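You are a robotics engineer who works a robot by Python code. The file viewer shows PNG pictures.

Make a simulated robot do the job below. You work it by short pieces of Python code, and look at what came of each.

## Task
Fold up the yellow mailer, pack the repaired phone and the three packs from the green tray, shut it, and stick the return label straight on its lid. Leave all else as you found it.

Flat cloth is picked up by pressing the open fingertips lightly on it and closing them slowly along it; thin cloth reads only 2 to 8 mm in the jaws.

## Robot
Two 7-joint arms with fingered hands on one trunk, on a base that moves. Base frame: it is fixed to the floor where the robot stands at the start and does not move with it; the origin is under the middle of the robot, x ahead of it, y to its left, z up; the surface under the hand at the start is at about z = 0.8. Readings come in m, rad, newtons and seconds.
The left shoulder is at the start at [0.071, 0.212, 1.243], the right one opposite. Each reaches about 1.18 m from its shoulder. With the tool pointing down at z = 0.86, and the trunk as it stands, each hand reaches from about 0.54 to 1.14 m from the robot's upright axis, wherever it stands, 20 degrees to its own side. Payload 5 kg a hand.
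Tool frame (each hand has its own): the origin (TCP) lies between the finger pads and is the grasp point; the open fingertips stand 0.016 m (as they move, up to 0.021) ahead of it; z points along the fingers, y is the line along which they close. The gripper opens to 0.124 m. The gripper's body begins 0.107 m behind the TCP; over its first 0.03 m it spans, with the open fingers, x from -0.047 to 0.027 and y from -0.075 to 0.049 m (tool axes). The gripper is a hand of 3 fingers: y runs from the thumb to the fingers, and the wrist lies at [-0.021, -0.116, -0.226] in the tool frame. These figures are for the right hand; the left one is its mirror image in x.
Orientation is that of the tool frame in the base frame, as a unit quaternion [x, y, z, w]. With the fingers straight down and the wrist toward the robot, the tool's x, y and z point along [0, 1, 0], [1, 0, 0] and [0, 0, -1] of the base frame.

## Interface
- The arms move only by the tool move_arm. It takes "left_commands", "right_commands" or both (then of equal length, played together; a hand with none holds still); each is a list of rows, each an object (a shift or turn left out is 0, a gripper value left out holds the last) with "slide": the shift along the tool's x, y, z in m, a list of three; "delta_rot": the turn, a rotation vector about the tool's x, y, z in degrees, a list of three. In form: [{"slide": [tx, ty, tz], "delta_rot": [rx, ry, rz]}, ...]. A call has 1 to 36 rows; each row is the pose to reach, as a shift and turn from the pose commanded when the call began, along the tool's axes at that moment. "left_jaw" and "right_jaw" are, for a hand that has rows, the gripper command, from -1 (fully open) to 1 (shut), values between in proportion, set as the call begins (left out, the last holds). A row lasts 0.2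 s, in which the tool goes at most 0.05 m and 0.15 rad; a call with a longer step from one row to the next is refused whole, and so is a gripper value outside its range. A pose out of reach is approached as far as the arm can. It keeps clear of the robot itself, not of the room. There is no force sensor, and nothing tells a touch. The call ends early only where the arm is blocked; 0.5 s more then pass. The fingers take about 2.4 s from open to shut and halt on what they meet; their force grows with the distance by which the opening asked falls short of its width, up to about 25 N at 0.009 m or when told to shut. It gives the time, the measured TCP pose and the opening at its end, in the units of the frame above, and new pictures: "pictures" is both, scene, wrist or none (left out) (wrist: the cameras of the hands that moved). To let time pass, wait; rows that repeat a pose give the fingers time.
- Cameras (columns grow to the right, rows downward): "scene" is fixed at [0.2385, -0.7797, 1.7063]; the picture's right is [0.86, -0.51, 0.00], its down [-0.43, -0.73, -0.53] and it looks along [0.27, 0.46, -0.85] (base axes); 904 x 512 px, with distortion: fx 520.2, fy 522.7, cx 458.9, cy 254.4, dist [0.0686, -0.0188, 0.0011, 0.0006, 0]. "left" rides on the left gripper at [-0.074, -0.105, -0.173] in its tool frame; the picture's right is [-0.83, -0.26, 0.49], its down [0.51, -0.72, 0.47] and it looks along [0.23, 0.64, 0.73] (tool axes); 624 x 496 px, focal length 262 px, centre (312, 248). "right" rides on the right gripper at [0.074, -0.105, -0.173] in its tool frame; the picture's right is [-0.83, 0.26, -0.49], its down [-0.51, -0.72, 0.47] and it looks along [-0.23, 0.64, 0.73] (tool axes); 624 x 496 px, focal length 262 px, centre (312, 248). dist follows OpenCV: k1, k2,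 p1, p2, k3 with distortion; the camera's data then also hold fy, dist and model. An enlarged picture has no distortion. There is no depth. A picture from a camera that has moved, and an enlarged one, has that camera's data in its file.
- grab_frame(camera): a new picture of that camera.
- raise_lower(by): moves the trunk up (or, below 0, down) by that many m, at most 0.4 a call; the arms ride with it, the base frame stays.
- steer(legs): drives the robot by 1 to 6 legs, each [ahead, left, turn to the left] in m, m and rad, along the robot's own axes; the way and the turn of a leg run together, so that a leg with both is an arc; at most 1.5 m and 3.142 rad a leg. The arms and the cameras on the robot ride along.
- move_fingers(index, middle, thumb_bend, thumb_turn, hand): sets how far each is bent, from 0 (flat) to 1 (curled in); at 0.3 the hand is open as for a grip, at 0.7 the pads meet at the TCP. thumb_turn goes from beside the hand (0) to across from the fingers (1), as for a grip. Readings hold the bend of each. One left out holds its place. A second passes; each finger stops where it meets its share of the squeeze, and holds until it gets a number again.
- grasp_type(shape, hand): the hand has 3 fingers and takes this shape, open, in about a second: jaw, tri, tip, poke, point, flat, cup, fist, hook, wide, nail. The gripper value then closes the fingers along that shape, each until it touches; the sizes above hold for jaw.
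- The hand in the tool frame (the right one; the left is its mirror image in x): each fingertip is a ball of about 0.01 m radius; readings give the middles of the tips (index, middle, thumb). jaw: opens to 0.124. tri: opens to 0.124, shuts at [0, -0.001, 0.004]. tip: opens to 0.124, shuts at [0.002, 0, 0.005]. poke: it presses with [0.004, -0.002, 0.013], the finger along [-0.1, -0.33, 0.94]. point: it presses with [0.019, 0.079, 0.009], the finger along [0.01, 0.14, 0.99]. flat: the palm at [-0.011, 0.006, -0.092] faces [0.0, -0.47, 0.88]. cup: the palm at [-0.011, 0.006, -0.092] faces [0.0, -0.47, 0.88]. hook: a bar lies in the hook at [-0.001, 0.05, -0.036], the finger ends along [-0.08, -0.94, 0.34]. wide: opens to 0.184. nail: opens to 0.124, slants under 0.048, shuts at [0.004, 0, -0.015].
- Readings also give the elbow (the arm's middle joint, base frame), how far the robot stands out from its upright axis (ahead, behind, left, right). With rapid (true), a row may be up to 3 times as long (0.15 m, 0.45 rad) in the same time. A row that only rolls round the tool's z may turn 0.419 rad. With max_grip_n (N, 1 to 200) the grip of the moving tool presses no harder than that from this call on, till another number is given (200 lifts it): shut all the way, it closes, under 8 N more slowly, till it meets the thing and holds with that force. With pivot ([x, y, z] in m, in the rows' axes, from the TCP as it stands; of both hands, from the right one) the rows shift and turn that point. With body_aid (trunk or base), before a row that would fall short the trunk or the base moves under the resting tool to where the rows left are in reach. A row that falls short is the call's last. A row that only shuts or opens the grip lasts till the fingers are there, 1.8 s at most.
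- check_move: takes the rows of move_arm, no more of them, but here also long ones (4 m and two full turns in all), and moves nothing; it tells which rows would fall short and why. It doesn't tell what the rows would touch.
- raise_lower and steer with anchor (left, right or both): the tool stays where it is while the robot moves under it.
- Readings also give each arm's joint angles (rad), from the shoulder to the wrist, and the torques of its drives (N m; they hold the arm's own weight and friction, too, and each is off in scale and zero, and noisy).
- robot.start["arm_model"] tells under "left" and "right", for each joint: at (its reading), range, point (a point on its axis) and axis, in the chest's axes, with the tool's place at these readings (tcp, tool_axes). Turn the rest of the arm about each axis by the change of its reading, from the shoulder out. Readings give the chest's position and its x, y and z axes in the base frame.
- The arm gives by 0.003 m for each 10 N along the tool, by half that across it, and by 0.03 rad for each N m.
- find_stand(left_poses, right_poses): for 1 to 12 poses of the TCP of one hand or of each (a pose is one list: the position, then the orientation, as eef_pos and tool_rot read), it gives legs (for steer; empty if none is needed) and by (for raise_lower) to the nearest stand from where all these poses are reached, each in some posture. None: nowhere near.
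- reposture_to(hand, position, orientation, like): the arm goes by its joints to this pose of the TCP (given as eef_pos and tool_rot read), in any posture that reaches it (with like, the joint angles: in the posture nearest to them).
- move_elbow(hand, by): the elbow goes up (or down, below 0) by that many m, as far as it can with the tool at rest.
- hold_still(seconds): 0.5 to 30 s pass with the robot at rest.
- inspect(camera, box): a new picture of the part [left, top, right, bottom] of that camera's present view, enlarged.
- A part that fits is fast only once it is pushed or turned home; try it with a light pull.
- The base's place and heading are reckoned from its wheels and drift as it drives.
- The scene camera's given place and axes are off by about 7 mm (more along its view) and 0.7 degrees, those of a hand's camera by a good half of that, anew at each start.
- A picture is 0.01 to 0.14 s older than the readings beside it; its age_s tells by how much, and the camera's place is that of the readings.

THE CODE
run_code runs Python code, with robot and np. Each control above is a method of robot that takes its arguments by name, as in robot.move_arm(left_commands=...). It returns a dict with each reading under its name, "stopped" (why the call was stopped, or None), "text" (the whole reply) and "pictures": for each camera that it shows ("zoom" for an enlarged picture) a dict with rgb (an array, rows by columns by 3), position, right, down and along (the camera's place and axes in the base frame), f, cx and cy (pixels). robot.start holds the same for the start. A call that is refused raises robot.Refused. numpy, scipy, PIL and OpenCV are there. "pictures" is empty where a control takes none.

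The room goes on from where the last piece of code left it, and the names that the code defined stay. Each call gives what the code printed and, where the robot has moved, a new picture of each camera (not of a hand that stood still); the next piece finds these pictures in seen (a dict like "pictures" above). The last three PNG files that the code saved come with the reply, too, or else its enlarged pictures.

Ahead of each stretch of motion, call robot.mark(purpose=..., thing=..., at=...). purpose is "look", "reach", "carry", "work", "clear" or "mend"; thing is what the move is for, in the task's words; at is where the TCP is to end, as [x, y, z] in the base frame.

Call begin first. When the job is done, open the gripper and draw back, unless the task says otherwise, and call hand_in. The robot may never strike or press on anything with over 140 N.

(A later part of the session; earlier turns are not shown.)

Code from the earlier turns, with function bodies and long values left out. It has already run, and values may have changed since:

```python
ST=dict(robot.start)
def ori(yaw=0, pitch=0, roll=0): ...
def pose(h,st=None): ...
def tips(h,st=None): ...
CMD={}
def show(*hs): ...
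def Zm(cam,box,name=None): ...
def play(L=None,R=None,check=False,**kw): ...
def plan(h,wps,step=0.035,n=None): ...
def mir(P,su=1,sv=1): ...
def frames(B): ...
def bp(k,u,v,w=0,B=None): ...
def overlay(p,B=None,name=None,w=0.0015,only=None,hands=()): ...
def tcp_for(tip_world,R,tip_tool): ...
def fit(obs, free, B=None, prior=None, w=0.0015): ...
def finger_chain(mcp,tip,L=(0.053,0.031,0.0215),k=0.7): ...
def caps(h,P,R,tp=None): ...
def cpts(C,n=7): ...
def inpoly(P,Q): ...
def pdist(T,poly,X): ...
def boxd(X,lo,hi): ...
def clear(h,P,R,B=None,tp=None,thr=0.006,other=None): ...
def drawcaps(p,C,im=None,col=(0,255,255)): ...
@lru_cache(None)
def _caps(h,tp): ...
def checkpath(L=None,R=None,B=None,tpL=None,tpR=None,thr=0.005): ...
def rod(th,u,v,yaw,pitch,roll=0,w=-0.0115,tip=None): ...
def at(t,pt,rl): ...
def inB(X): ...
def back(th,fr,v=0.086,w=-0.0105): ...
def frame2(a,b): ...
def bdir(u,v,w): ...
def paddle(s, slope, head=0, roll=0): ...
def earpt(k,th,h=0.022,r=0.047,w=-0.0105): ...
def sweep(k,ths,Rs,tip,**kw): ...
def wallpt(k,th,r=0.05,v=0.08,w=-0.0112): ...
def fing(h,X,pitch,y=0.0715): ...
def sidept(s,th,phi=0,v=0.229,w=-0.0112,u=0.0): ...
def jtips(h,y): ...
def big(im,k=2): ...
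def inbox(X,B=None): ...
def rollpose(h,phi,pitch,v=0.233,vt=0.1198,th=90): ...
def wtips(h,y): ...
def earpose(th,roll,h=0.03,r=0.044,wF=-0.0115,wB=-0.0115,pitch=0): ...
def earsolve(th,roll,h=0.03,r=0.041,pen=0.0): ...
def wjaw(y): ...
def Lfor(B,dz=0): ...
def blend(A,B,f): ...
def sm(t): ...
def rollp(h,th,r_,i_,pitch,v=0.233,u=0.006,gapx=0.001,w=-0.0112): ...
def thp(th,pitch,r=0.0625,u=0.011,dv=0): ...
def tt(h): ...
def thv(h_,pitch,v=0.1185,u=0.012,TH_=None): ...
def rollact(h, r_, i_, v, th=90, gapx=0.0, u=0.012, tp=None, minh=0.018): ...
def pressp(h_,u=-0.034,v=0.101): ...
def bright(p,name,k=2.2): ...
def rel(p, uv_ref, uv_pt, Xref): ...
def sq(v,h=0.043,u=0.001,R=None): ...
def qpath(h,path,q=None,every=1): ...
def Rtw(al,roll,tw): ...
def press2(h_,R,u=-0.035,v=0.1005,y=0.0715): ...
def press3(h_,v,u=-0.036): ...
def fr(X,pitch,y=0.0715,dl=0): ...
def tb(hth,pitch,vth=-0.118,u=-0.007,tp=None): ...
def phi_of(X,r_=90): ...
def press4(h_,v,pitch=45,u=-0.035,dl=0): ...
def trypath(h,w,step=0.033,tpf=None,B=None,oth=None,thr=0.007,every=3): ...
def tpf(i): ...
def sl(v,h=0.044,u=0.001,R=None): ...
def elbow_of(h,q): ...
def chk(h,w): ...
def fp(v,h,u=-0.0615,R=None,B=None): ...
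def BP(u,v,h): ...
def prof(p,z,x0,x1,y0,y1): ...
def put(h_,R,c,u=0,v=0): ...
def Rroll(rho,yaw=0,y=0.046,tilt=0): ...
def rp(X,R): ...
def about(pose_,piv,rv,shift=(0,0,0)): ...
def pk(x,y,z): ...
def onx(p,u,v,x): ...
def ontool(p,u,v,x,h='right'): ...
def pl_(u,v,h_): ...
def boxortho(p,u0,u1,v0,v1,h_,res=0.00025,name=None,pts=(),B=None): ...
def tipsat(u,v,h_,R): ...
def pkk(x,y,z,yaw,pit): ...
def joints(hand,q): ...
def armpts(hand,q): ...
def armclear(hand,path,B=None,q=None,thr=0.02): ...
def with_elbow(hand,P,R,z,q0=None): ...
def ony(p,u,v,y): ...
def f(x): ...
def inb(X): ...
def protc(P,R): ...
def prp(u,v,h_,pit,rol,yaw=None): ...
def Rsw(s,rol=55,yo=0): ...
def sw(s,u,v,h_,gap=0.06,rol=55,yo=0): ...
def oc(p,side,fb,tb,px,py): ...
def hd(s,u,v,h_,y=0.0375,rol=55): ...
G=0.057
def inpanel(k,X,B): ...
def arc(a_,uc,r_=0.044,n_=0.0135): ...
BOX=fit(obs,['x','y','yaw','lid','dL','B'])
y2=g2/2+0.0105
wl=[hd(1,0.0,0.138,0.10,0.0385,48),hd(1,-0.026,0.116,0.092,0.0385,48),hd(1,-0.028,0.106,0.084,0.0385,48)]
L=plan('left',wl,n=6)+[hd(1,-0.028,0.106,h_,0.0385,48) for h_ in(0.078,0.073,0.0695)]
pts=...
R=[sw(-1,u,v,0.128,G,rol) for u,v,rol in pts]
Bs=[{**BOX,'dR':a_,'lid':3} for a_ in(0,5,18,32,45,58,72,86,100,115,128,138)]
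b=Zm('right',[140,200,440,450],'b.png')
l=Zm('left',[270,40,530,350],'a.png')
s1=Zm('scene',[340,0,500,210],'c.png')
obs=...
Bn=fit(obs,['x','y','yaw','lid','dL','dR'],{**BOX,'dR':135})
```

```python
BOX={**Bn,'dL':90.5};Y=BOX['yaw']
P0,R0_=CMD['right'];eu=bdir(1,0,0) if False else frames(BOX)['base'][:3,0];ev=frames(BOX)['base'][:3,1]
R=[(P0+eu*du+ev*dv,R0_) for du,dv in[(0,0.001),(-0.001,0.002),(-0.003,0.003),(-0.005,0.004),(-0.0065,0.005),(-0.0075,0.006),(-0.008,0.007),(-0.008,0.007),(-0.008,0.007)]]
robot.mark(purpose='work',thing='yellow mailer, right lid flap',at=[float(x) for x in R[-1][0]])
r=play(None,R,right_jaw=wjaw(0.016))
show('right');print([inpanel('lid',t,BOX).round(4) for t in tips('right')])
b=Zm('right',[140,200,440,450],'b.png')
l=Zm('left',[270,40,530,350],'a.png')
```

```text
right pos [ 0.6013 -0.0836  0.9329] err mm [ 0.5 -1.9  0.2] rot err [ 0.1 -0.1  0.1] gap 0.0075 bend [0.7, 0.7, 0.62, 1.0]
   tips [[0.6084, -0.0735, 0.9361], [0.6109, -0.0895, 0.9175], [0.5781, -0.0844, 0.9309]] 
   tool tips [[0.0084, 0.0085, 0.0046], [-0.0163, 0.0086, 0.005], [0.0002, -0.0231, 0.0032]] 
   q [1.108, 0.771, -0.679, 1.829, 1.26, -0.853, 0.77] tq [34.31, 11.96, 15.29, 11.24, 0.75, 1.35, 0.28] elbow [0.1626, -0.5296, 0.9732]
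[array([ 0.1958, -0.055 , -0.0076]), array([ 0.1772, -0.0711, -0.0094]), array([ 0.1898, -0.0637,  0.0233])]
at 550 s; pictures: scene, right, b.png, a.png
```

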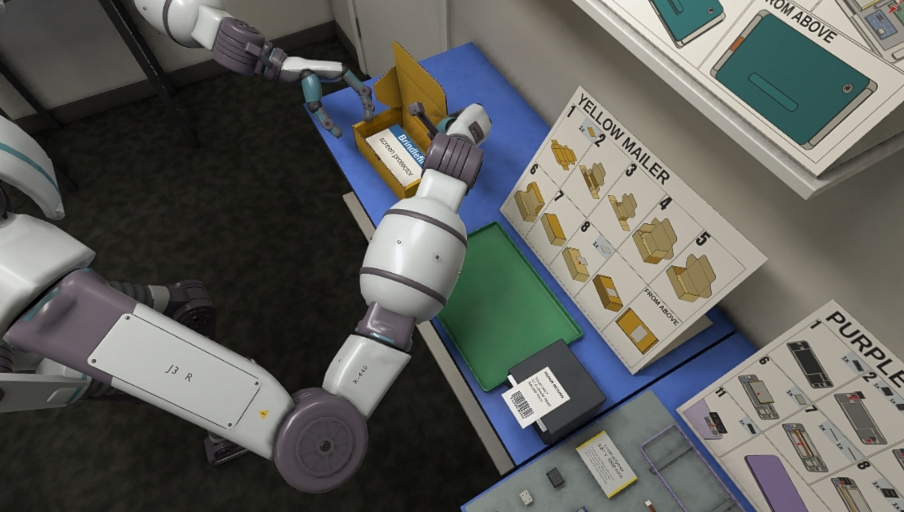

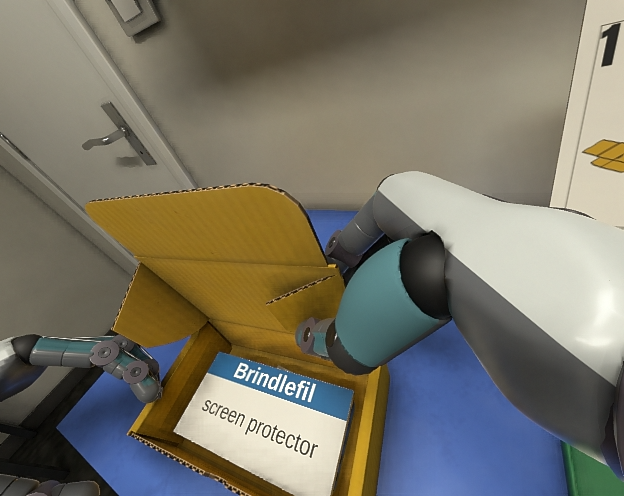

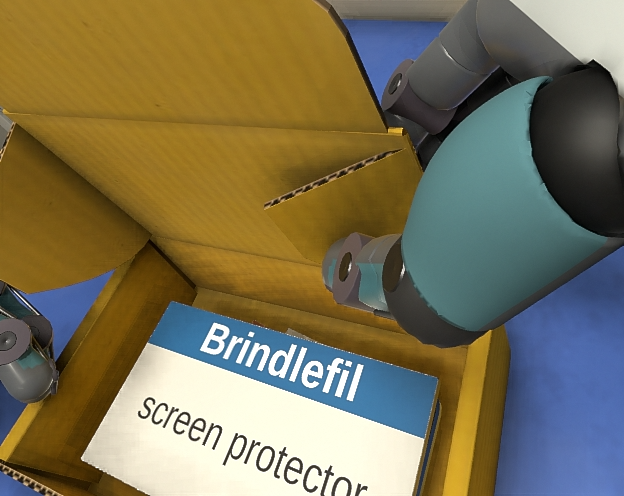

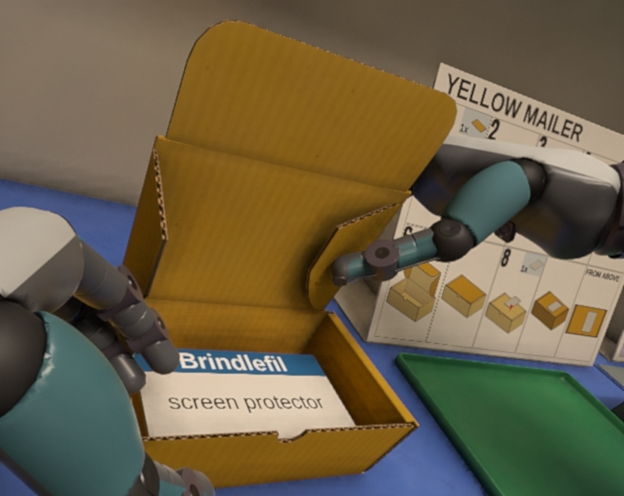

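```python
R=[sw(-1,u,v,h_,G,48,yo) for u,v,h_,yo in[(0.0235,0.066,0.128,3.5),(0.026,0.069,0.128,3),(0.025,0.074,0.128,2.5),(0.021,0.083,0.128,2),(0.017,0.097,0.128,1),(0.016,0.114,0.13,0),(0.016,0.128,0.138,0),(0.017,0.136,0.155,0)]]
print(inb(CMD['right'][0]).round(4),inb(R[0][0]).round(4))
robot.mark(purpose='clear',thing='yellow mailer, right lid flap',at=[float(x) for x in R[-1][0]])
r=play(None,R,right_jaw=wjaw(0.039))
show('right');print([inb(t).round(4) for t in tips('right')])
b=Zm('right',[30,170,370,490],'b.png')
l=Zm('left',[270,40,530,350],'a.png')
s1=Zm('scene',[340,0,500,210],'c.png')
```

```text
[ 0.0625 -0.0627  0.1307] [ 0.0626 -0.0666  0.1307]
right pos [ 0.5992 -0.1567  0.9579] err mm [-0.5  1.6 -1.8] rot err [ 0.1 -0.1  0. ] gap 0.0591 bend [0.52, 0.52, 0.5, 1.0]
   tips [[0.6357, -0.1443, 0.9602], [0.6383, -0.1603, 0.9429], [0.5577, -0.1575, 0.9561]] 
   tool tips [[0.0082, 0.0373, 0.0057], [-0.0155, 0.0387, 0.0053], [0.0001, -0.0415, 0.0028]] 
   q [1.075, 0.894, -0.609, 1.855, 1.337, -0.838, 0.768] tq [32.09, 17.87, 18.6, 9.8, 0.26, 1.46, 0.13] elbow [0.1266, -0.5708, 1.0038]
[array([ 0.0929, -0.1276,  0.1582]), array([ 0.0944, -0.1438,  0.1409]), array([ 0.0141, -0.1352,  0.1541])]
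at 553 s; pictures: scene, right, b.png, a.png, c.png
```

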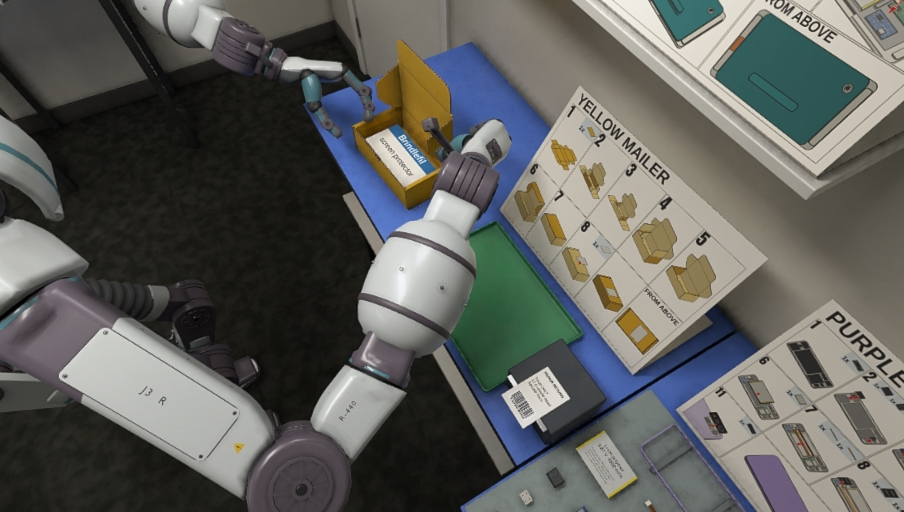

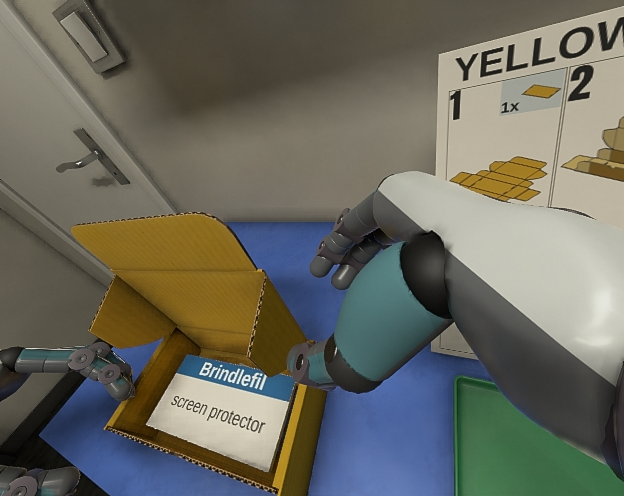

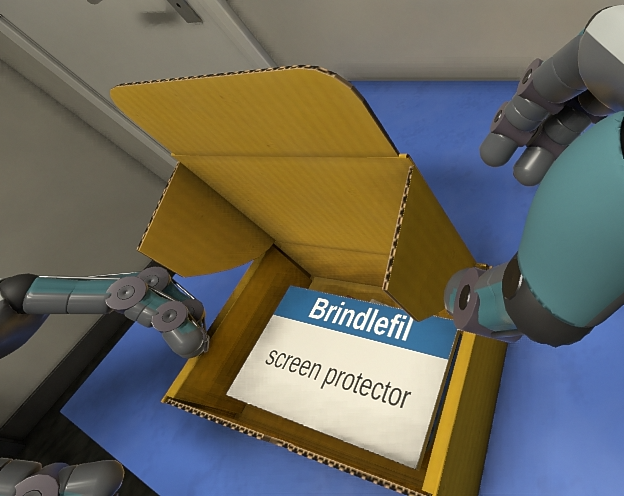

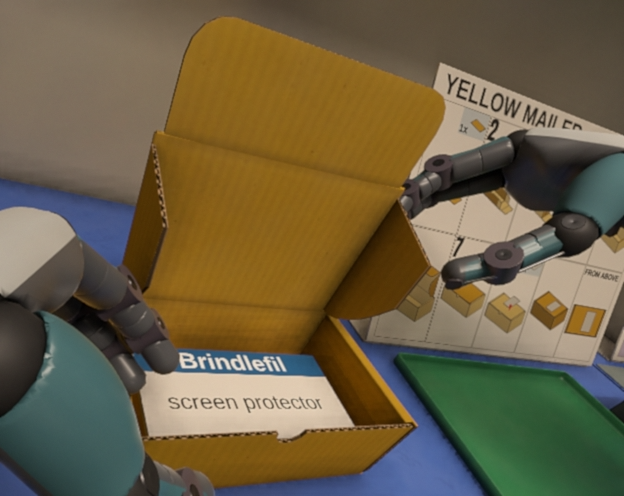

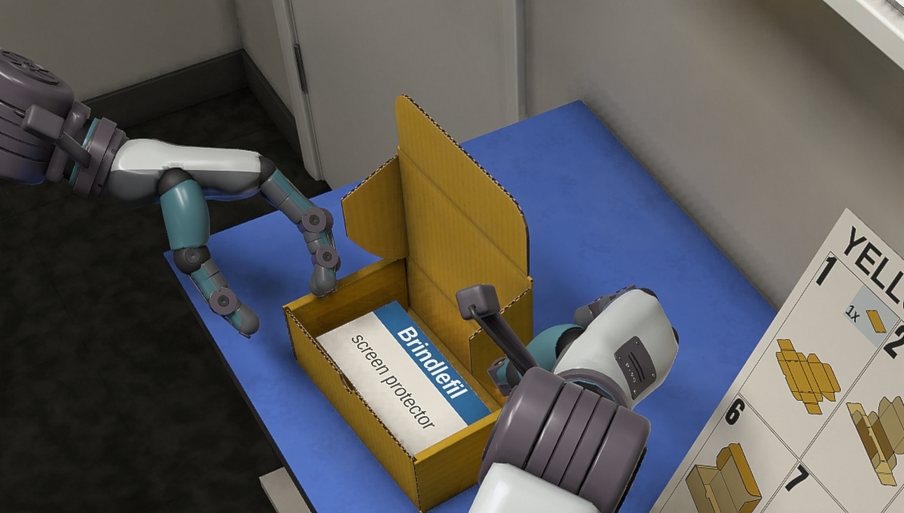

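```python
obs=[oc(s1,'L','f','t',283,306),oc(s1,'L','f','b',296,359),oc(s1,'R','f','t',415,461),(s1,'lid',0.2485,0.0975,399,149,0),(s1,'lid',0.2485,-0.0975,532,277,0),(s1,'dL',0.2215,0.156,342,200,0),(s1,'dL',0.181,0.156,347,238,0),(s1,'dR',0.2215,-0.156,470,337,0),
(b,'lid',0.2485,-0.0975,410,156,0),(b,'lid',0.2485,0.0975,172,154,0),(b,'dR',0.2215,-0.156,386,289,0),(b,'dR',0.181,-0.156,417,319,0),(b,'dL',0.2215,0.156,138,249,0),(b,'dL',0.181,0.156,184,276,0),oc(b,'L','f','t',162,401),
(l,'lid',0.2485,0.0975,156,133,0),(l,'lid',0.2485,-0.0975,404,188,0),(l,'dL',0.2215,0.156,166,224,0),oc(l,'R','f','t',417,426),oc(l,'R','f','b',365,474),(l,'dR',0.2215,-0.156,430,264,0),(l,'dR',0.181,-0.156,396,310,0)]
BOX=fit(obs,['x','y','yaw','lid','dL','dR','B'],{**BOX,'dR':90});Y=BOX['yaw']
overlay(l,BOX,'a.png',only=['lid','tuck','dL','dR','B','F','oR']);overlay(b,BOX,'b.png',only=['lid','tuck','dL','dR','B','F','oR'])
```

```text
{'x': 0.5342, 'y': -0.0228, 'yaw': 5.2385, 'lid': -1.0001, 'dL': 89.689, 'dR': 90.5206, 'B': 89.7163} res mm [1.4 1.4 0.3 2.9 2.6 1.8 1.7 0.7 0.8 2.4 0.6 2.6 0.9 2.3 0.5 0.8 2.  0.4 1.9 2.2 0.2 1.3]
at 553 s; pictures: a.png, b.png
```

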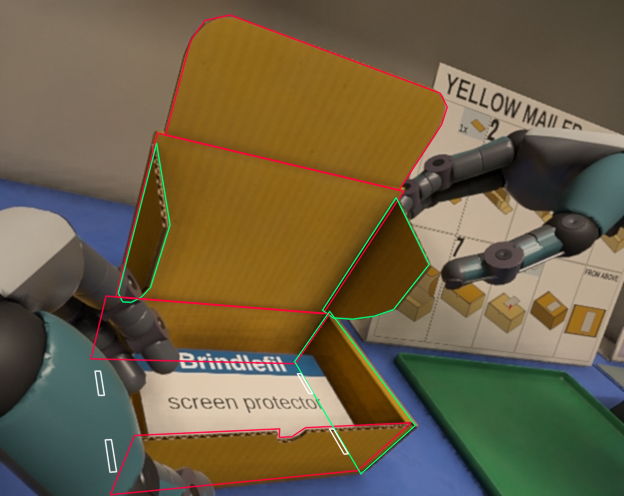

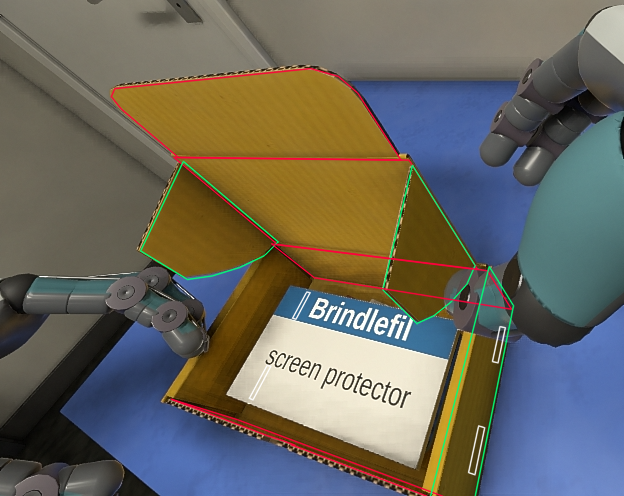

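```python
def hdi(u,v,h_): 
    R=Rsw(1,48);return (tcp_for(BP(u,v,h_),R,[-0.0078,0.0387,0.005]),R)
def tk(Ld,a_,psi,d=0.048,v=-0.025,yc=0.0):
    B={**BOX,'lid':Ld,'tuck':a_};R=ori(Y,Ld+a_+psi+(BOX['B']-90))
    return (tcp_for(bp('tuck',0.2485+d,v,0,B),R,[0,yc,0.0045]),R),B
p0,_=tk(-1,0,8)
wr=[(tcp_for(BP(0.06,-0.135,0.205),ori(Y,3,36),[0,0,0]),ori(Y,3,36)),(BP(0.063,-0.10,0.238),ori(Y,6,20)),p0]
R=plan('right',wr,n=11)
checkpath(None,R,tpR=wtips('right',0.03),thr=0.012);q=qpath('right',R,every=5)
seq=[(-1,0,8),(-1,3,14),(-1,8,18),(-2,16,19),(-3,25,18),(-5,34,17),(-7,43,15),(-10,53,13),(-12,62,11),(-14,71,8),(-16,80,5),(-18,89,2),(-19,97,0),(-20,103,-2)]
TK=[tk(*s_) for s_ in seq]
LH=hdi(-0.02,0.110,0.081)
for (p,B),s_ in zip(TK,seq):
    print(s_,clear('right',*p,B,wtips('right',0.012),0.015,caps('left',*LH)))
print(armclear('right',[t[0] for t in TK],[t[1] for t in TK],q))
qpath('right',[t[0] for t in TK],q,every=2)
```

```text
0 [ 1.11  0.89 -0.62  1.88  1.28 -0.88  0.81] 0.0
5 [ 1.38  0.8  -0.76  2.    0.91 -1.27  0.98] 0.0
10 [ 1.58  0.58 -1.    2.    0.64 -1.62  0.99] 0.0
(-1, 0, 8) {'idx2~tuck': 7.3, 'idx3~tuck': 0.2, 'mid2~tuck': 7.3, 'mid3~tuck': 0.2, 'th2~tuck': 11.8, 'th3~tuck': 0.6}
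(-1, 3, 14) {'idx2~tuck': 5.9, 'idx3~tuck': -0.0, 'mid2~tuck': 5.9, 'mid3~tuck': -0.0, 'th2~tuck': 13.2, 'th3~tuck': 0.4}
(-1, 8, 18) {'idx2~tuck': 5.1, 'idx3~tuck': -0.2, 'mid2~tuck': 5.1, 'mid3~tuck': -0.2, 'th2~tuck': 14.1, 'th3~tuck': 0.2}
(-2, 16, 19) {'idx2~tuck': 4.9, 'idx3~tuck': -0.3, 'mid2~tuck': 4.9, 'mid3~tuck': -0.3, 'th2~tuck': 14.4, 'th3~tuck': 0.2}
(-3, 25, 18) {'idx2~tuck': 5.1, 'idx3~tuck': -0.2, 'mid2~tuck': 5.1, 'mid3~tuck': -0.2, 'th2~tuck': 14.1, 'th3~tuck': 0.2}
(-5, 34, 17) {'idx2~tuck': 5.3, 'idx3~tuck': -0.2, 'mid2~tuck': 5.3, 'mid3~tuck': -0.2, 'th2~tuck': 13.9, 'th3~tuck': 0.3}
(-7, 43, 15) {'idx2~tuck': 5.7, 'idx3~tuck': -0.1, 'mid2~tuck': 5.7, 'mid3~tuck': -0.1, 'th2~tuck': 13.4, 'th3~tuck': 0.4}
(-10, 53, 13) {'idx2~tuck': 6.2, 'idx3~tuck': 0.0, 'mid2~tuck': 6.2, 'mid3~tuck': 0.0, 'th2~tuck': 12.9, 'th3~tuck': 0.5}
(-12, 62, 11) {'idx2~tuck': 6.6, 'idx3~tuck': 0.1, 'mid2~tuck': 6.6, 'mid3~tuck': 0.1, 'th2~tuck': 12.5, 'th3~tuck': 0.6}
(-14, 71, 8) {'idx2~tuck': 7.3, 'idx3~tuck': 0.2, 'mid2~tuck': 7.3, 'mid3~tuck': 0.2, 'th2~tuck': 11.8, 'th3~tuck': 0.6}
(-16, 80, 5) {'idx2~tuck': 8.0, 'idx3~tuck': 0.2, 'mid2~tuck': 8.0, 'mid3~tuck': 0.2, 'th2~tuck': 11.2, 'th3~tuck': 0.7}
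(-18, 89, 2) {'idx2~tuck': 8.7, 'idx3~tuck': 0.2, 'mid2~tuck': 8.7, 'mid3~tuck': 0.2, 'th2~tuck': 10.5, 'th3~tuck': 0.7}
(-19, 97, 0) {'idx2~tuck': 9.1, 'idx3~tuck': 0.2, 'mid2~tuck': 9.1, 'mid3~tuck': 0.2, 'th2~tuck': 10.1, 'th3~tuck': 0.7}
(-20, 103, -2) {'idx2~tuck': 9.6, 'idx3~tuck': 0.2, 'mid2~tuck': 9.6, 'mid3~tuck': 0.2, 'th2~tuck': 9.7, 'th3~tuck': 0.7}
{}
0 [ 1.58  0.58 -1.    2.    0.64 -1.62  0.99] 0.0
2 [ 1.48  0.66 -1.05  2.17  0.29 -1.48  1.1 ] 0.0
4 [ 1.38  0.7  -1.11  2.25 -0.08 -1.37  1.21] 0.0
6 [ 1.29  0.72 -1.15  2.25 -0.38 -1.28  1.31] 0.0
8 [ 1.21  0.72 -1.19  2.21 -0.68 -1.2   1.44] 0.0
10 [ 1.16  0.72 -1.22  2.14 -0.93 -1.16  1.58] 0.0
12 [ 1.13  0.7  -1.25  2.04 -1.2  -1.17  1.75] 0.0
13 [ 1.12  0.69 -1.27  2.01 -1.28 -1.18  1.81] 0.0
at 553 s; pictures: none, as the robot has not moved
```

```python
wl=[hdi(-0.028,0.091,0.104),hdi(-0.024,0.108,0.101),hdi(-0.02,0.1105,0.086)]
L=plan('left',wl,n=6)+[hdi(-0.02,0.1105,h_) for h_ in(0.079,0.074,0.0715)]
print(inb(CMD['left'][0]).round(4),inb(L[0][0]).round(4))
checkpath(L[:6],None,thr=0.006);print(armclear('left',L));qpath('left',L,every=4)
robot.mark(purpose='reach',thing='yellow mailer, front tuck flap',at=[float(x) for x in R[-1][0]])
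r=play(L,R,right_jaw=wjaw(0.027))
show('left','right');print([inpanel('tuck',t,BOX).round(4) for t in tips('right')],[inb(t).round(4) for t in tips('left')])
l=Zm('left',[200,20,530,400],'a.png')
s1=Zm('scene',[300,0,500,210],'c.png')
```

```text
[-0.066   0.0972  0.0844] [-0.0663  0.0982  0.0909]
0 {'L': {'mid3~eFL': -0.3, 'mid3~oL': -5.5, 'mid3~rL': -5.5, 'mid3~iL': -3.3}}
1 {'L': {'mid3~oL': 3.2, 'mid3~rL': 3.2, 'mid3~iL': 4.4}}
2 {'L': {'mid3~oL': 5.5, 'mid3~rL': 5.5}}
5 {'L': {'idx3~oL': 5.4, 'idx3~rL': 5.4}}
{}
0 [ 1.43  1.11 -1.45  2.27  0.31 -0.64  2.05] 0.0
4 [ 1.46  1.15 -1.47  2.24  0.37 -0.55  1.99] 0.0
8 [ 1.42  1.14 -1.47  2.21  0.32 -0.53  2.01] 0.0
left pos [0.4645 0.09   0.8775] err mm [-0.3 -0.7  6.5] rot err [-0.2 -1.4  0.3] gap 0.0565 bend [0.52, 0.51, 0.51, 1.0]
   tips [[0.5031, 0.0842, 0.8819], [0.5025, 0.1009, 0.8628], [0.4258, 0.0846, 0.875]] 
   tool tips [[-0.0089, 0.038, 0.0048], [0.0165, 0.0385, 0.005], [0.0001, -0.0391, 0.0023]] 
   q [1.41, 1.147, -1.454, 2.227, 0.279, -0.532, 2.033] tq [20.42, 8.28, 7.83, 3.66, 1.05, -0.96, -0.57] elbow [0.1144, 0.6359, 1.1128]
right pos [ 0.6005 -0.0427  1.0413] err mm [-0.7 -0.9 -0.1] rot err [ 0.  -0.4  0.1] gap 0.0347 bend [0.59, 0.59, 0.59, 1.0]
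   tips [[0.6256, -0.0318, 1.0391], [0.6298, -0.0558, 1.0399], [0.5731, -0.0448, 1.0344]] 
   tool tips [[0.0085, 0.0255, 0.0054], [-0.0158, 0.0276, 0.0049], [0.0005, -0.0281, 0.0034]] 
   q [1.578, 0.586, -0.997, 2.009, 0.637, -1.618, 0.993] tq [40.93, 3.82, 18.56, 5.84, -1.07, 0.87, 0.32] elbow [0.3033, -0.4528, 1.0778]
[array([ 0.2992, -0.0173, -0.0246]), array([ 0.3   , -0.0416, -0.0266]), array([ 0.2933, -0.0254,  0.0287])] [array([-0.0211,  0.1094,  0.0799]), array([-0.0202,  0.1261,  0.0608]), array([-0.0981,  0.1169,  0.073 ])]
at 555 s; pictures: scene, right, left, a.png, c.png
```

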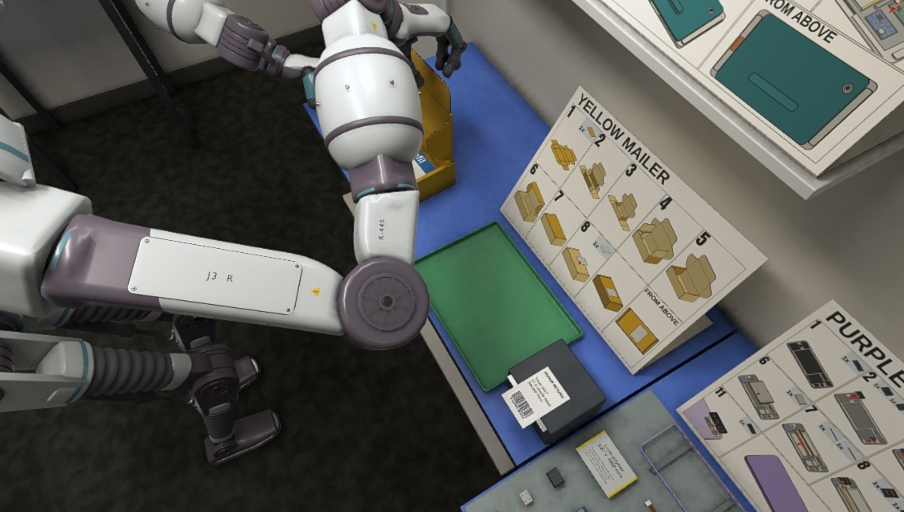

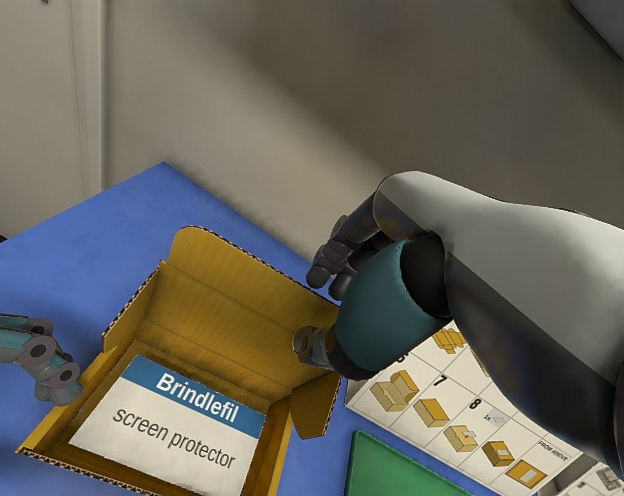

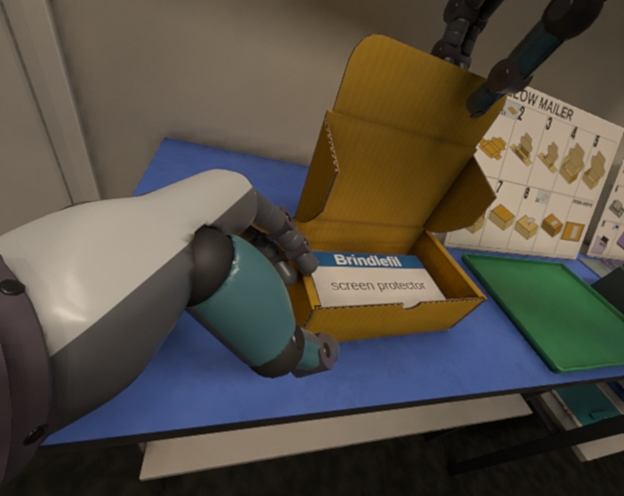

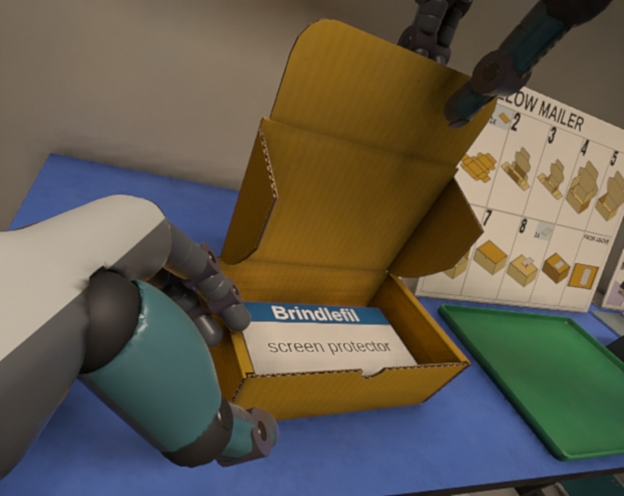

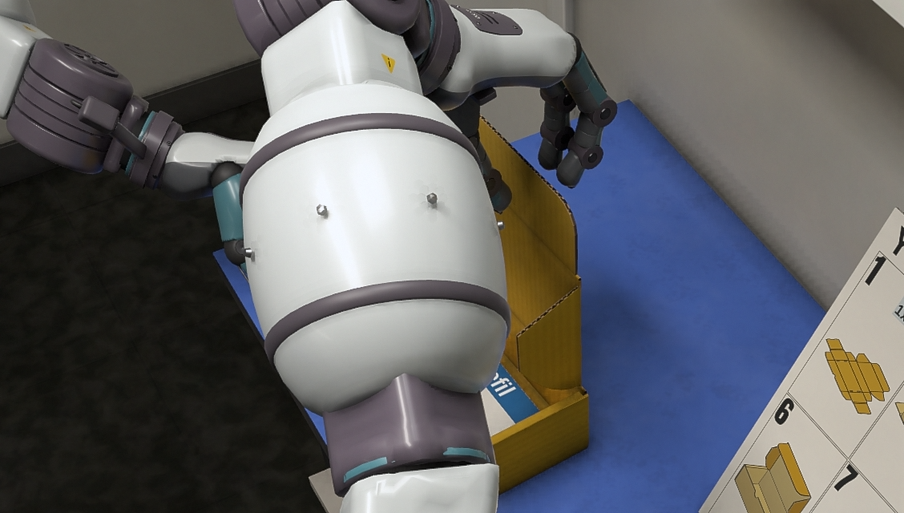

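```python
p0,_=tk(-1,0,8,d=0.0455)
robot.mark(purpose='work',thing='yellow mailer, front tuck flap',at=[float(x) for x in tk(-20,103,-2,d=0.0455)[0][0]])
r=play(None,[p0]*4,right_jaw=1,max_grip_n=25)
show('right')
tp=np.array(ST['right_fingertips']);yc=(tp[0,1]+tp[1,1])/4+tp[2,1]/2;print(yc)
assert ST['right_finger_gap']<0.008
TK=[tk(*s_,d=0.0455,yc=yc) for s_ in seq]
R=plan('right',[t[0] for t in TK[1:9]],n=12)
r=play(None,R)
show('right','left')
l=Zm('left',[270,20,560,350],'a.png')
s1=Zm('scene',[300,0,500,210],'c.png')
```

```text
right pos [ 0.6016 -0.0421  1.0381] err mm [ 0.4 -0.3 -0.8] rot err [ 0.1 -0.3  0.1] gap 0.0016 bend [0.69, 0.7, 0.68, 1.0]
   tips [[0.6098, -0.033, 1.0332], [0.6135, -0.0568, 1.0348], [0.5887, -0.0419, 1.0327]] 
   tool tips [[0.0083, 0.0083, 0.006], [-0.0158, 0.01, 0.0045], [0.0014, -0.0134, 0.0038]] 
   q [1.574, 0.586, -0.998, 2.007, 0.635, -1.614, 0.995] tq [41.02, 1.93, 17.74, 5.61, -1.14, 0.78, 0.19] elbow [0.3032, -0.4526, 1.0748]
-0.002125
right pos [ 0.5836 -0.0438  1.0237] err mm [-2.2 -0.6  4. ] rot err [ 0.1 -0.2 -0.1] gap 0.0 bend [0.7, 0.7, 0.69, 1.0]
   tips [[0.5918, -0.0339, 1.0272], [0.5926, -0.0582, 1.0286], [0.5802, -0.0427, 1.0142]] 
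   tool tips [[0.0091, 0.0074, 0.0062], [-0.0151, 0.008, 0.0043], [0.0014, -0.0099, 0.0017]] 
   q [1.22, 0.724, -1.185, 2.21, -0.677, -1.204, 1.438] tq [26.18, 7.2, 11.38, 7.87, -0.2, 0.27, 0.17] elbow [0.1936, -0.5038, 0.9762]
left pos [0.4658 0.0895 0.8783] err mm [ 1.  -1.2  7.3] rot err [-0.5 -1.6 -0.1] gap 0.0576 bend [0.52, 0.52, 0.51, 1.0]
   tips [[0.5051, 0.0828, 0.8827], [0.5039, 0.1001, 0.8636], [0.4271, 0.0844, 0.8757]] 
   tool tips [[-0.0093, 0.0386, 0.0054], [0.0165, 0.0385, 0.005], [0.0001, -0.0391, 0.0023]] 
   q [1.412, 1.147, -1.454, 2.224, 0.279, -0.524, 2.028] tq [20.25, 7.28, 6.29, 4.2, 1.21, -0.81, -0.68] elbow [0.1127, 0.6343, 1.1113]
at 560 s; pictures: scene, right, a.png, c.png
```

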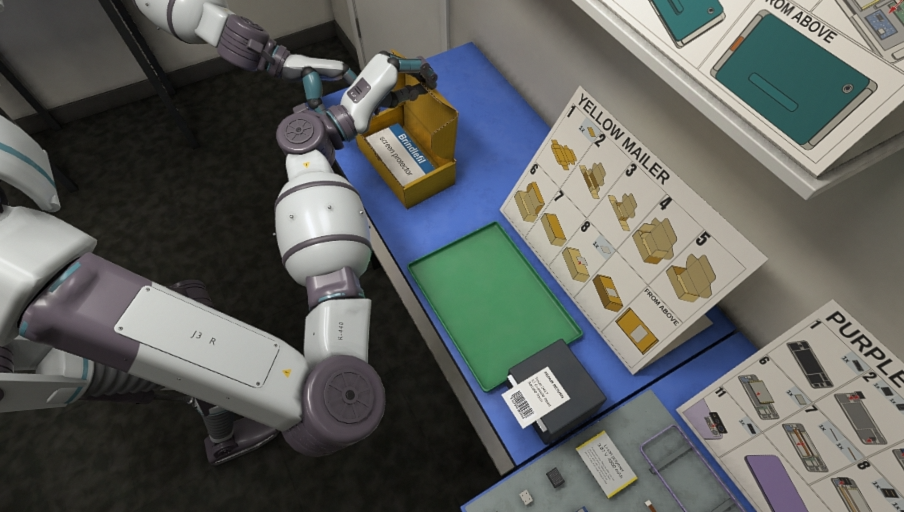

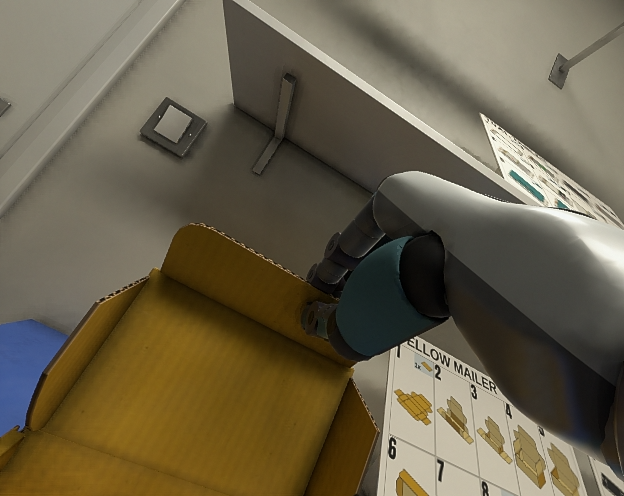

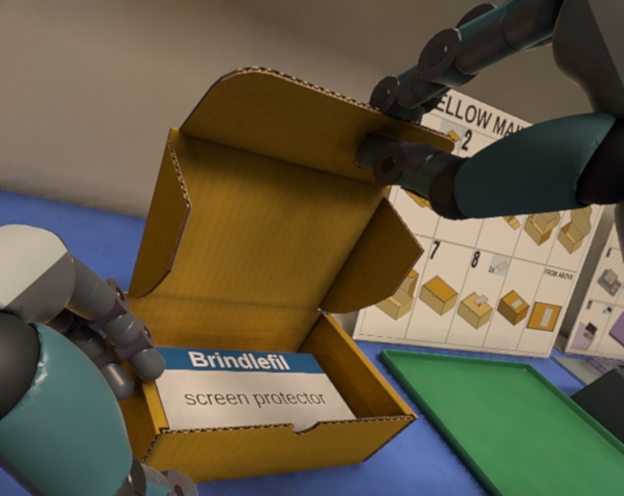

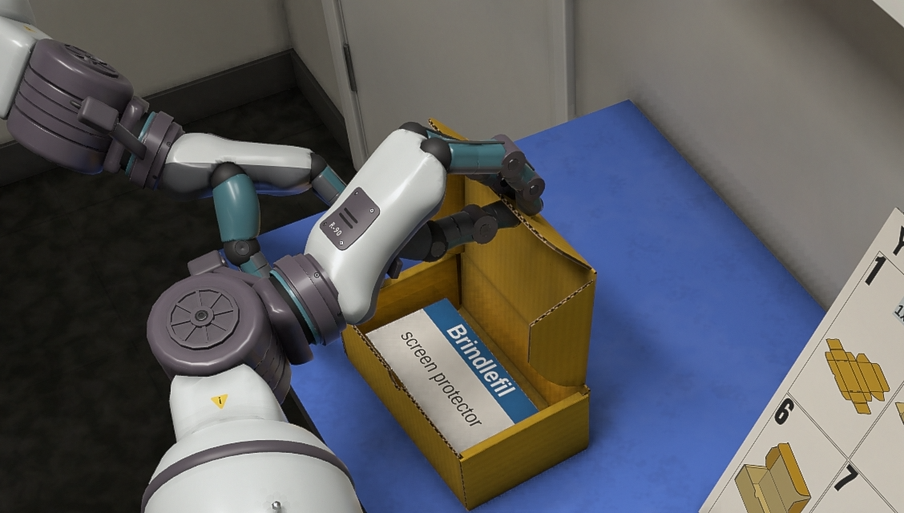

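```python
b=Zm('right',[0,180,400,496],'b.png')
obs=[oc(s1,'R','f','t',461,459),oc(s1,'R','f','b',469,510),oc(s1,'R','b','b',588,445),oc(s1,'R','b','t',589,393),(s1,'lid',0.2485,-0.0975,597,272,0),(s1,'dR',0.2215,-0.156,529,324,0),(s1,'dR',0.181,-0.156,529,362,0),(s1,'tuck',0.3105,0.076,431,120,0),
(l,'lid',0.2485,0.0975,171,129,0),(l,'dL',0.2215,0.156,189,207,0),oc(l,'R','f','t',416,417),oc(l,'R','f','b',363,463),(l,'dR',0.2215,-0.156,423,250,0),(l,'tuck',0.3105,0.076,254,69,0),oc(l,'L','f','t',158,433)]
Bn=fit(obs,['x','y','yaw','lid','tuck','B'],{**BOX,'lid':-8,'tuck':55})
print([inpanel('tuck',t,Bn).round(4) for t in tips('right')])
overlay(l,Bn,'a.png',only=['lid','tuck','dL','dR','B','F','oR']);overlay(b,Bn,'b.png',only=['lid','tuck','dL','dR','B','F','oR']);overlay(s1,Bn,'c.png',only=['lid','tuck','dL','dR','B','F','oR'])
```

```text
{'x': 0.5344, 'y': -0.0205, 'yaw': 4.3779, 'lid': -2.7003, 'tuck': 46.7705, 'B': 86.1798} res mm [0.4 1.4 1.4 1.  0.7 1.5 0.6 0.8 0.8 0.9 1.6 2.6 1.7 3.8 0.9]
[array([ 0.2934, -0.0177, -0.0074]), array([ 0.2952, -0.042 , -0.0075]), array([ 0.2915, -0.0256,  0.0103])]
at 560 s; pictures: a.png, b.png, c.png
```

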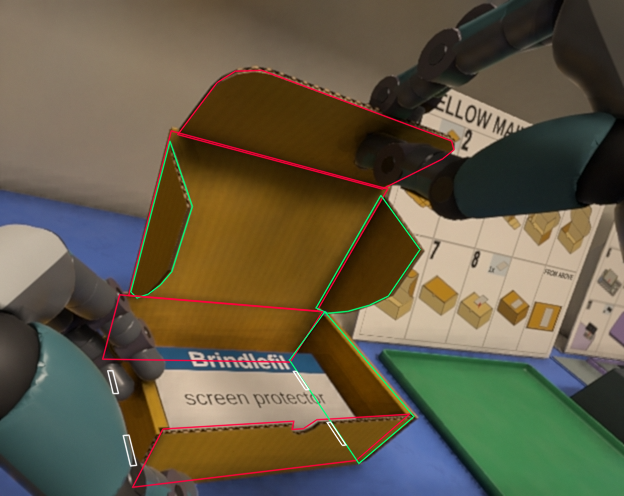

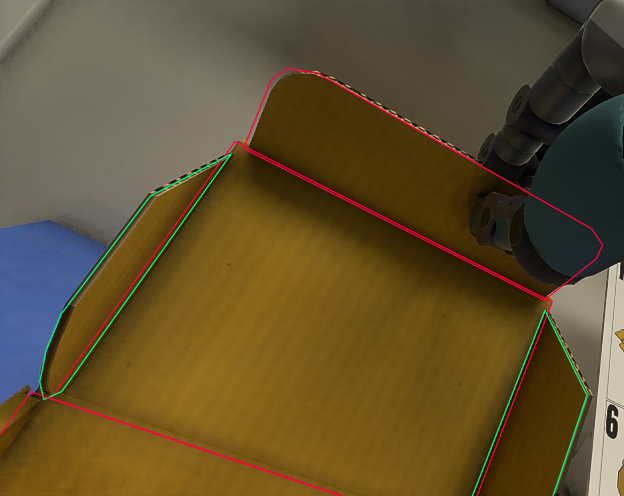

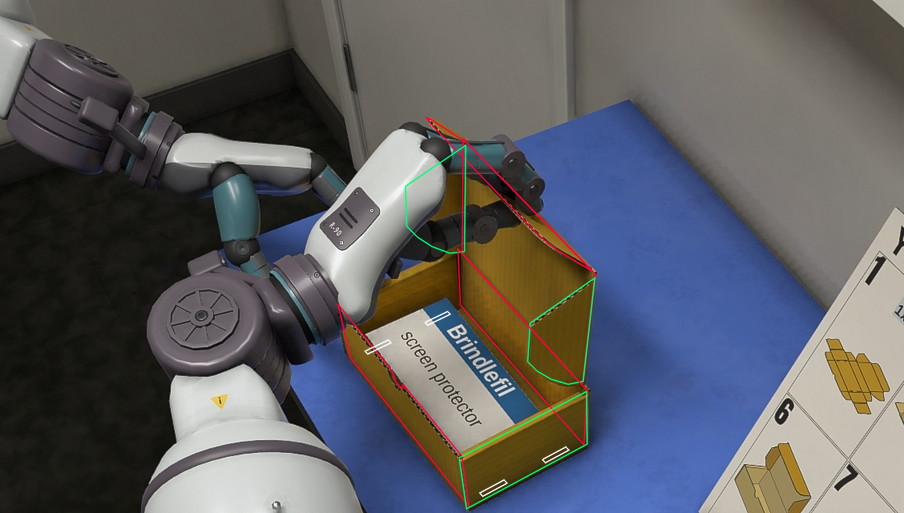

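```python
BOX={**BOX,'x':Bn['x'],'y':Bn['y'],'yaw':Bn['yaw']};Y=BOX['yaw']
seq2=[(-12.5,70,9),(-13,79,6),(-13.5,88,3),(-14,96,-1),(-14,103,-5)]
TK=[tk(*s_,d=0.0455,yc=-0.001,v=-0.026) for s_ in seq2]
for (p,B),s_ in zip(TK,seq2): print(s_,{k:v for k,v in clear('right',*p,B,wtips('right',0.012),0.02,caps('left',*pose('left'))).items() if 'tuck' not in k})
print(armclear('right',[t[0] for t in TK],[t[1] for t in TK],thr=0.03))
R=plan('right',[t[0] for t in TK],n=7)
r=play(None,R)
show('right','left')
l=Zm('left',[270,20,560,350],'a.png')
s1=Zm('scene',[300,0,500,210],'c.png')
```

```text
(-12.5, 70, 9) {}
(-13, 79, 6) {}
(-13.5, 88, 3) {}
(-14, 96, -1) {}
(-14, 103, -5) {}
{}
right pos [ 0.5765 -0.0429  0.9921] err mm [-1.1  0.4  4.3] rot err [ 0.2 -0.7  0.2] gap 0.0 bend [0.7, 0.71, 0.69, 1.0]
   tips [[0.5814, -0.0358, 0.9976], [0.5828, -0.0576, 0.9996], [0.5775, -0.0424, 0.982]] 
   tool tips [[0.0067, 0.006, 0.0049], [-0.0151, 0.008, 0.0043], [0.0004, -0.01, 0.002]] 
   q [1.087, 0.677, -1.255, 1.997, -1.379, -1.203, 1.831] tq [25.18, 6.81, 11.5, 10.59, -0.01, 0.18, 0.09] elbow [0.1589, -0.4862, 0.9286]
left pos [0.4663 0.0896 0.8786] err mm [ 1.5 -1.1  7.6] rot err [-0.5 -1.6 -0.1] gap 0.0572 bend [0.52, 0.51, 0.51, 1.0]
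   tips [[0.5049, 0.0844, 0.8816], [0.5044, 0.1002, 0.8639], [0.4276, 0.0845, 0.876]] 
   tool tips [[-0.0072, 0.038, 0.0052], [0.0165, 0.0385, 0.005], [0.0001, -0.0391, 0.0023]] 
   q [1.41, 1.147, -1.454, 2.224, 0.279, -0.522, 2.03] tq [20.07, 8.04, 7.35, 3.7, 1.3, -0.93, -0.83] elbow [0.1127, 0.6343, 1.1113]
at 561 s; pictures: scene, right, a.png, c.png
```

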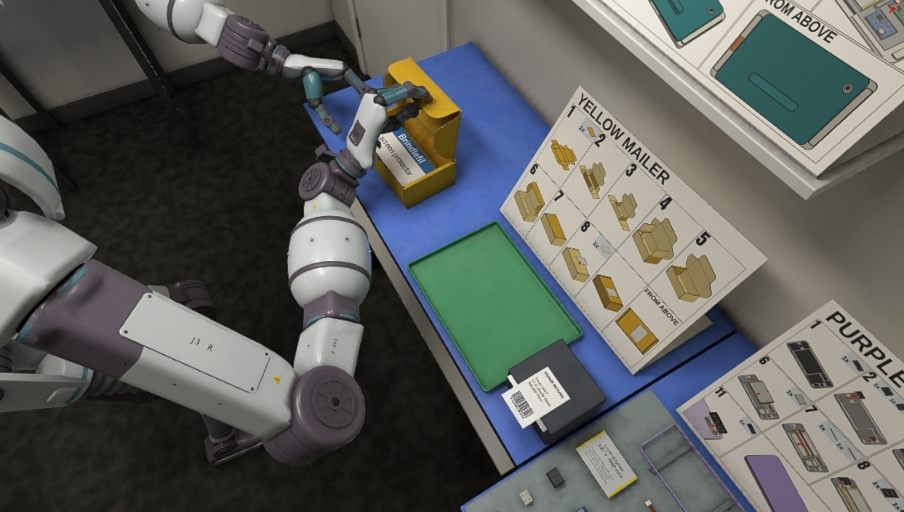

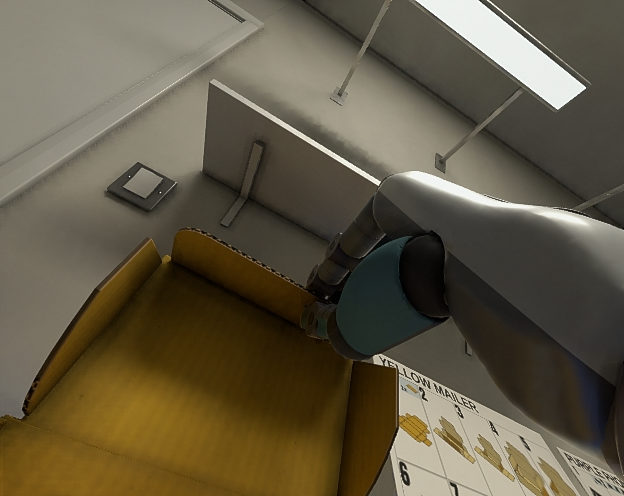

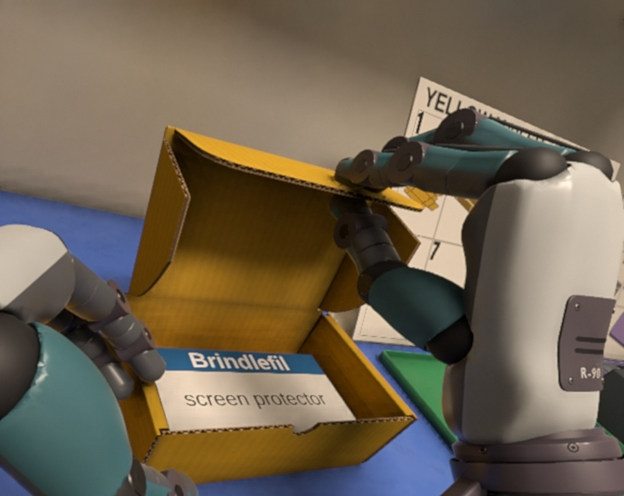

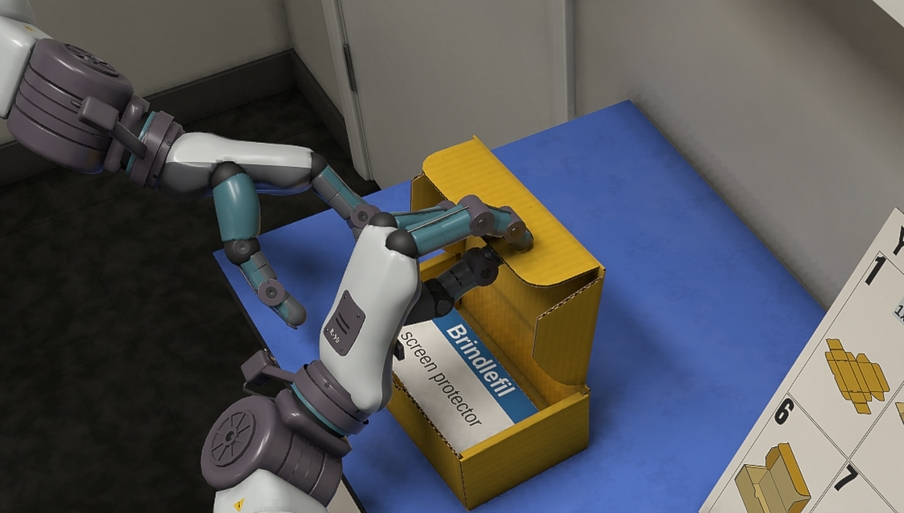

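```python
obs=[oc(s1,'R','f','t',461,459),oc(s1,'R','f','b',469,510),oc(s1,'R','b','b',588,445),oc(s1,'R','b','t',589,393),(s1,'lid',0.2485,-0.0975,605,269,0),(s1,'lid',0.2485,0.0975,474,137,0),(s1,'dR',0.2215,-0.156,537,318,0),(s1,'dR',0.181,-0.156,534,356,0),(s1,'tuck',0.3105,0.076,423,171,0),(s1,'tuck',0.3105,-0.076,525,280,0),
(l,'lid',0.2485,0.0975,166,128,0),(l,'dL',0.2215,0.156,188,194,0),oc(l,'R','f','t',416,417),oc(l,'R','f','b',363,463),(l,'tuck',0.3105,0.076,232,165,0),oc(l,'L','f','t',158,433)]
Bn=fit(obs,['x','y','yaw','lid','tuck','B'],{**BOX,'lid':-8,'tuck':95})
print([inpanel('tuck',t,Bn).round(4) for t in tips('right')])
overlay(l,Bn,'a.png',only=['lid','tuck','dL','dR','B','F','oR']);overlay(s1,Bn,'c.png',only=['lid','tuck','dL','dR','B','F','oR'])
```

```text
{'x': 0.5347, 'y': -0.0206, 'yaw': 4.3688, 'lid': -6.897, 'tuck': 95.9486, 'B': 86.1145} res mm [0.2 1.2 1.5 0.8 0.7 1.7 2.  0.9 0.6 0.9 0.5 0.6 1.2 2.7 1.6 0.6]
[array([ 0.2922, -0.0187, -0.0072]), array([ 0.2927, -0.0405, -0.0092]), array([ 0.2953, -0.025 ,  0.0088])]
at 561 s; pictures: a.png, c.png
```

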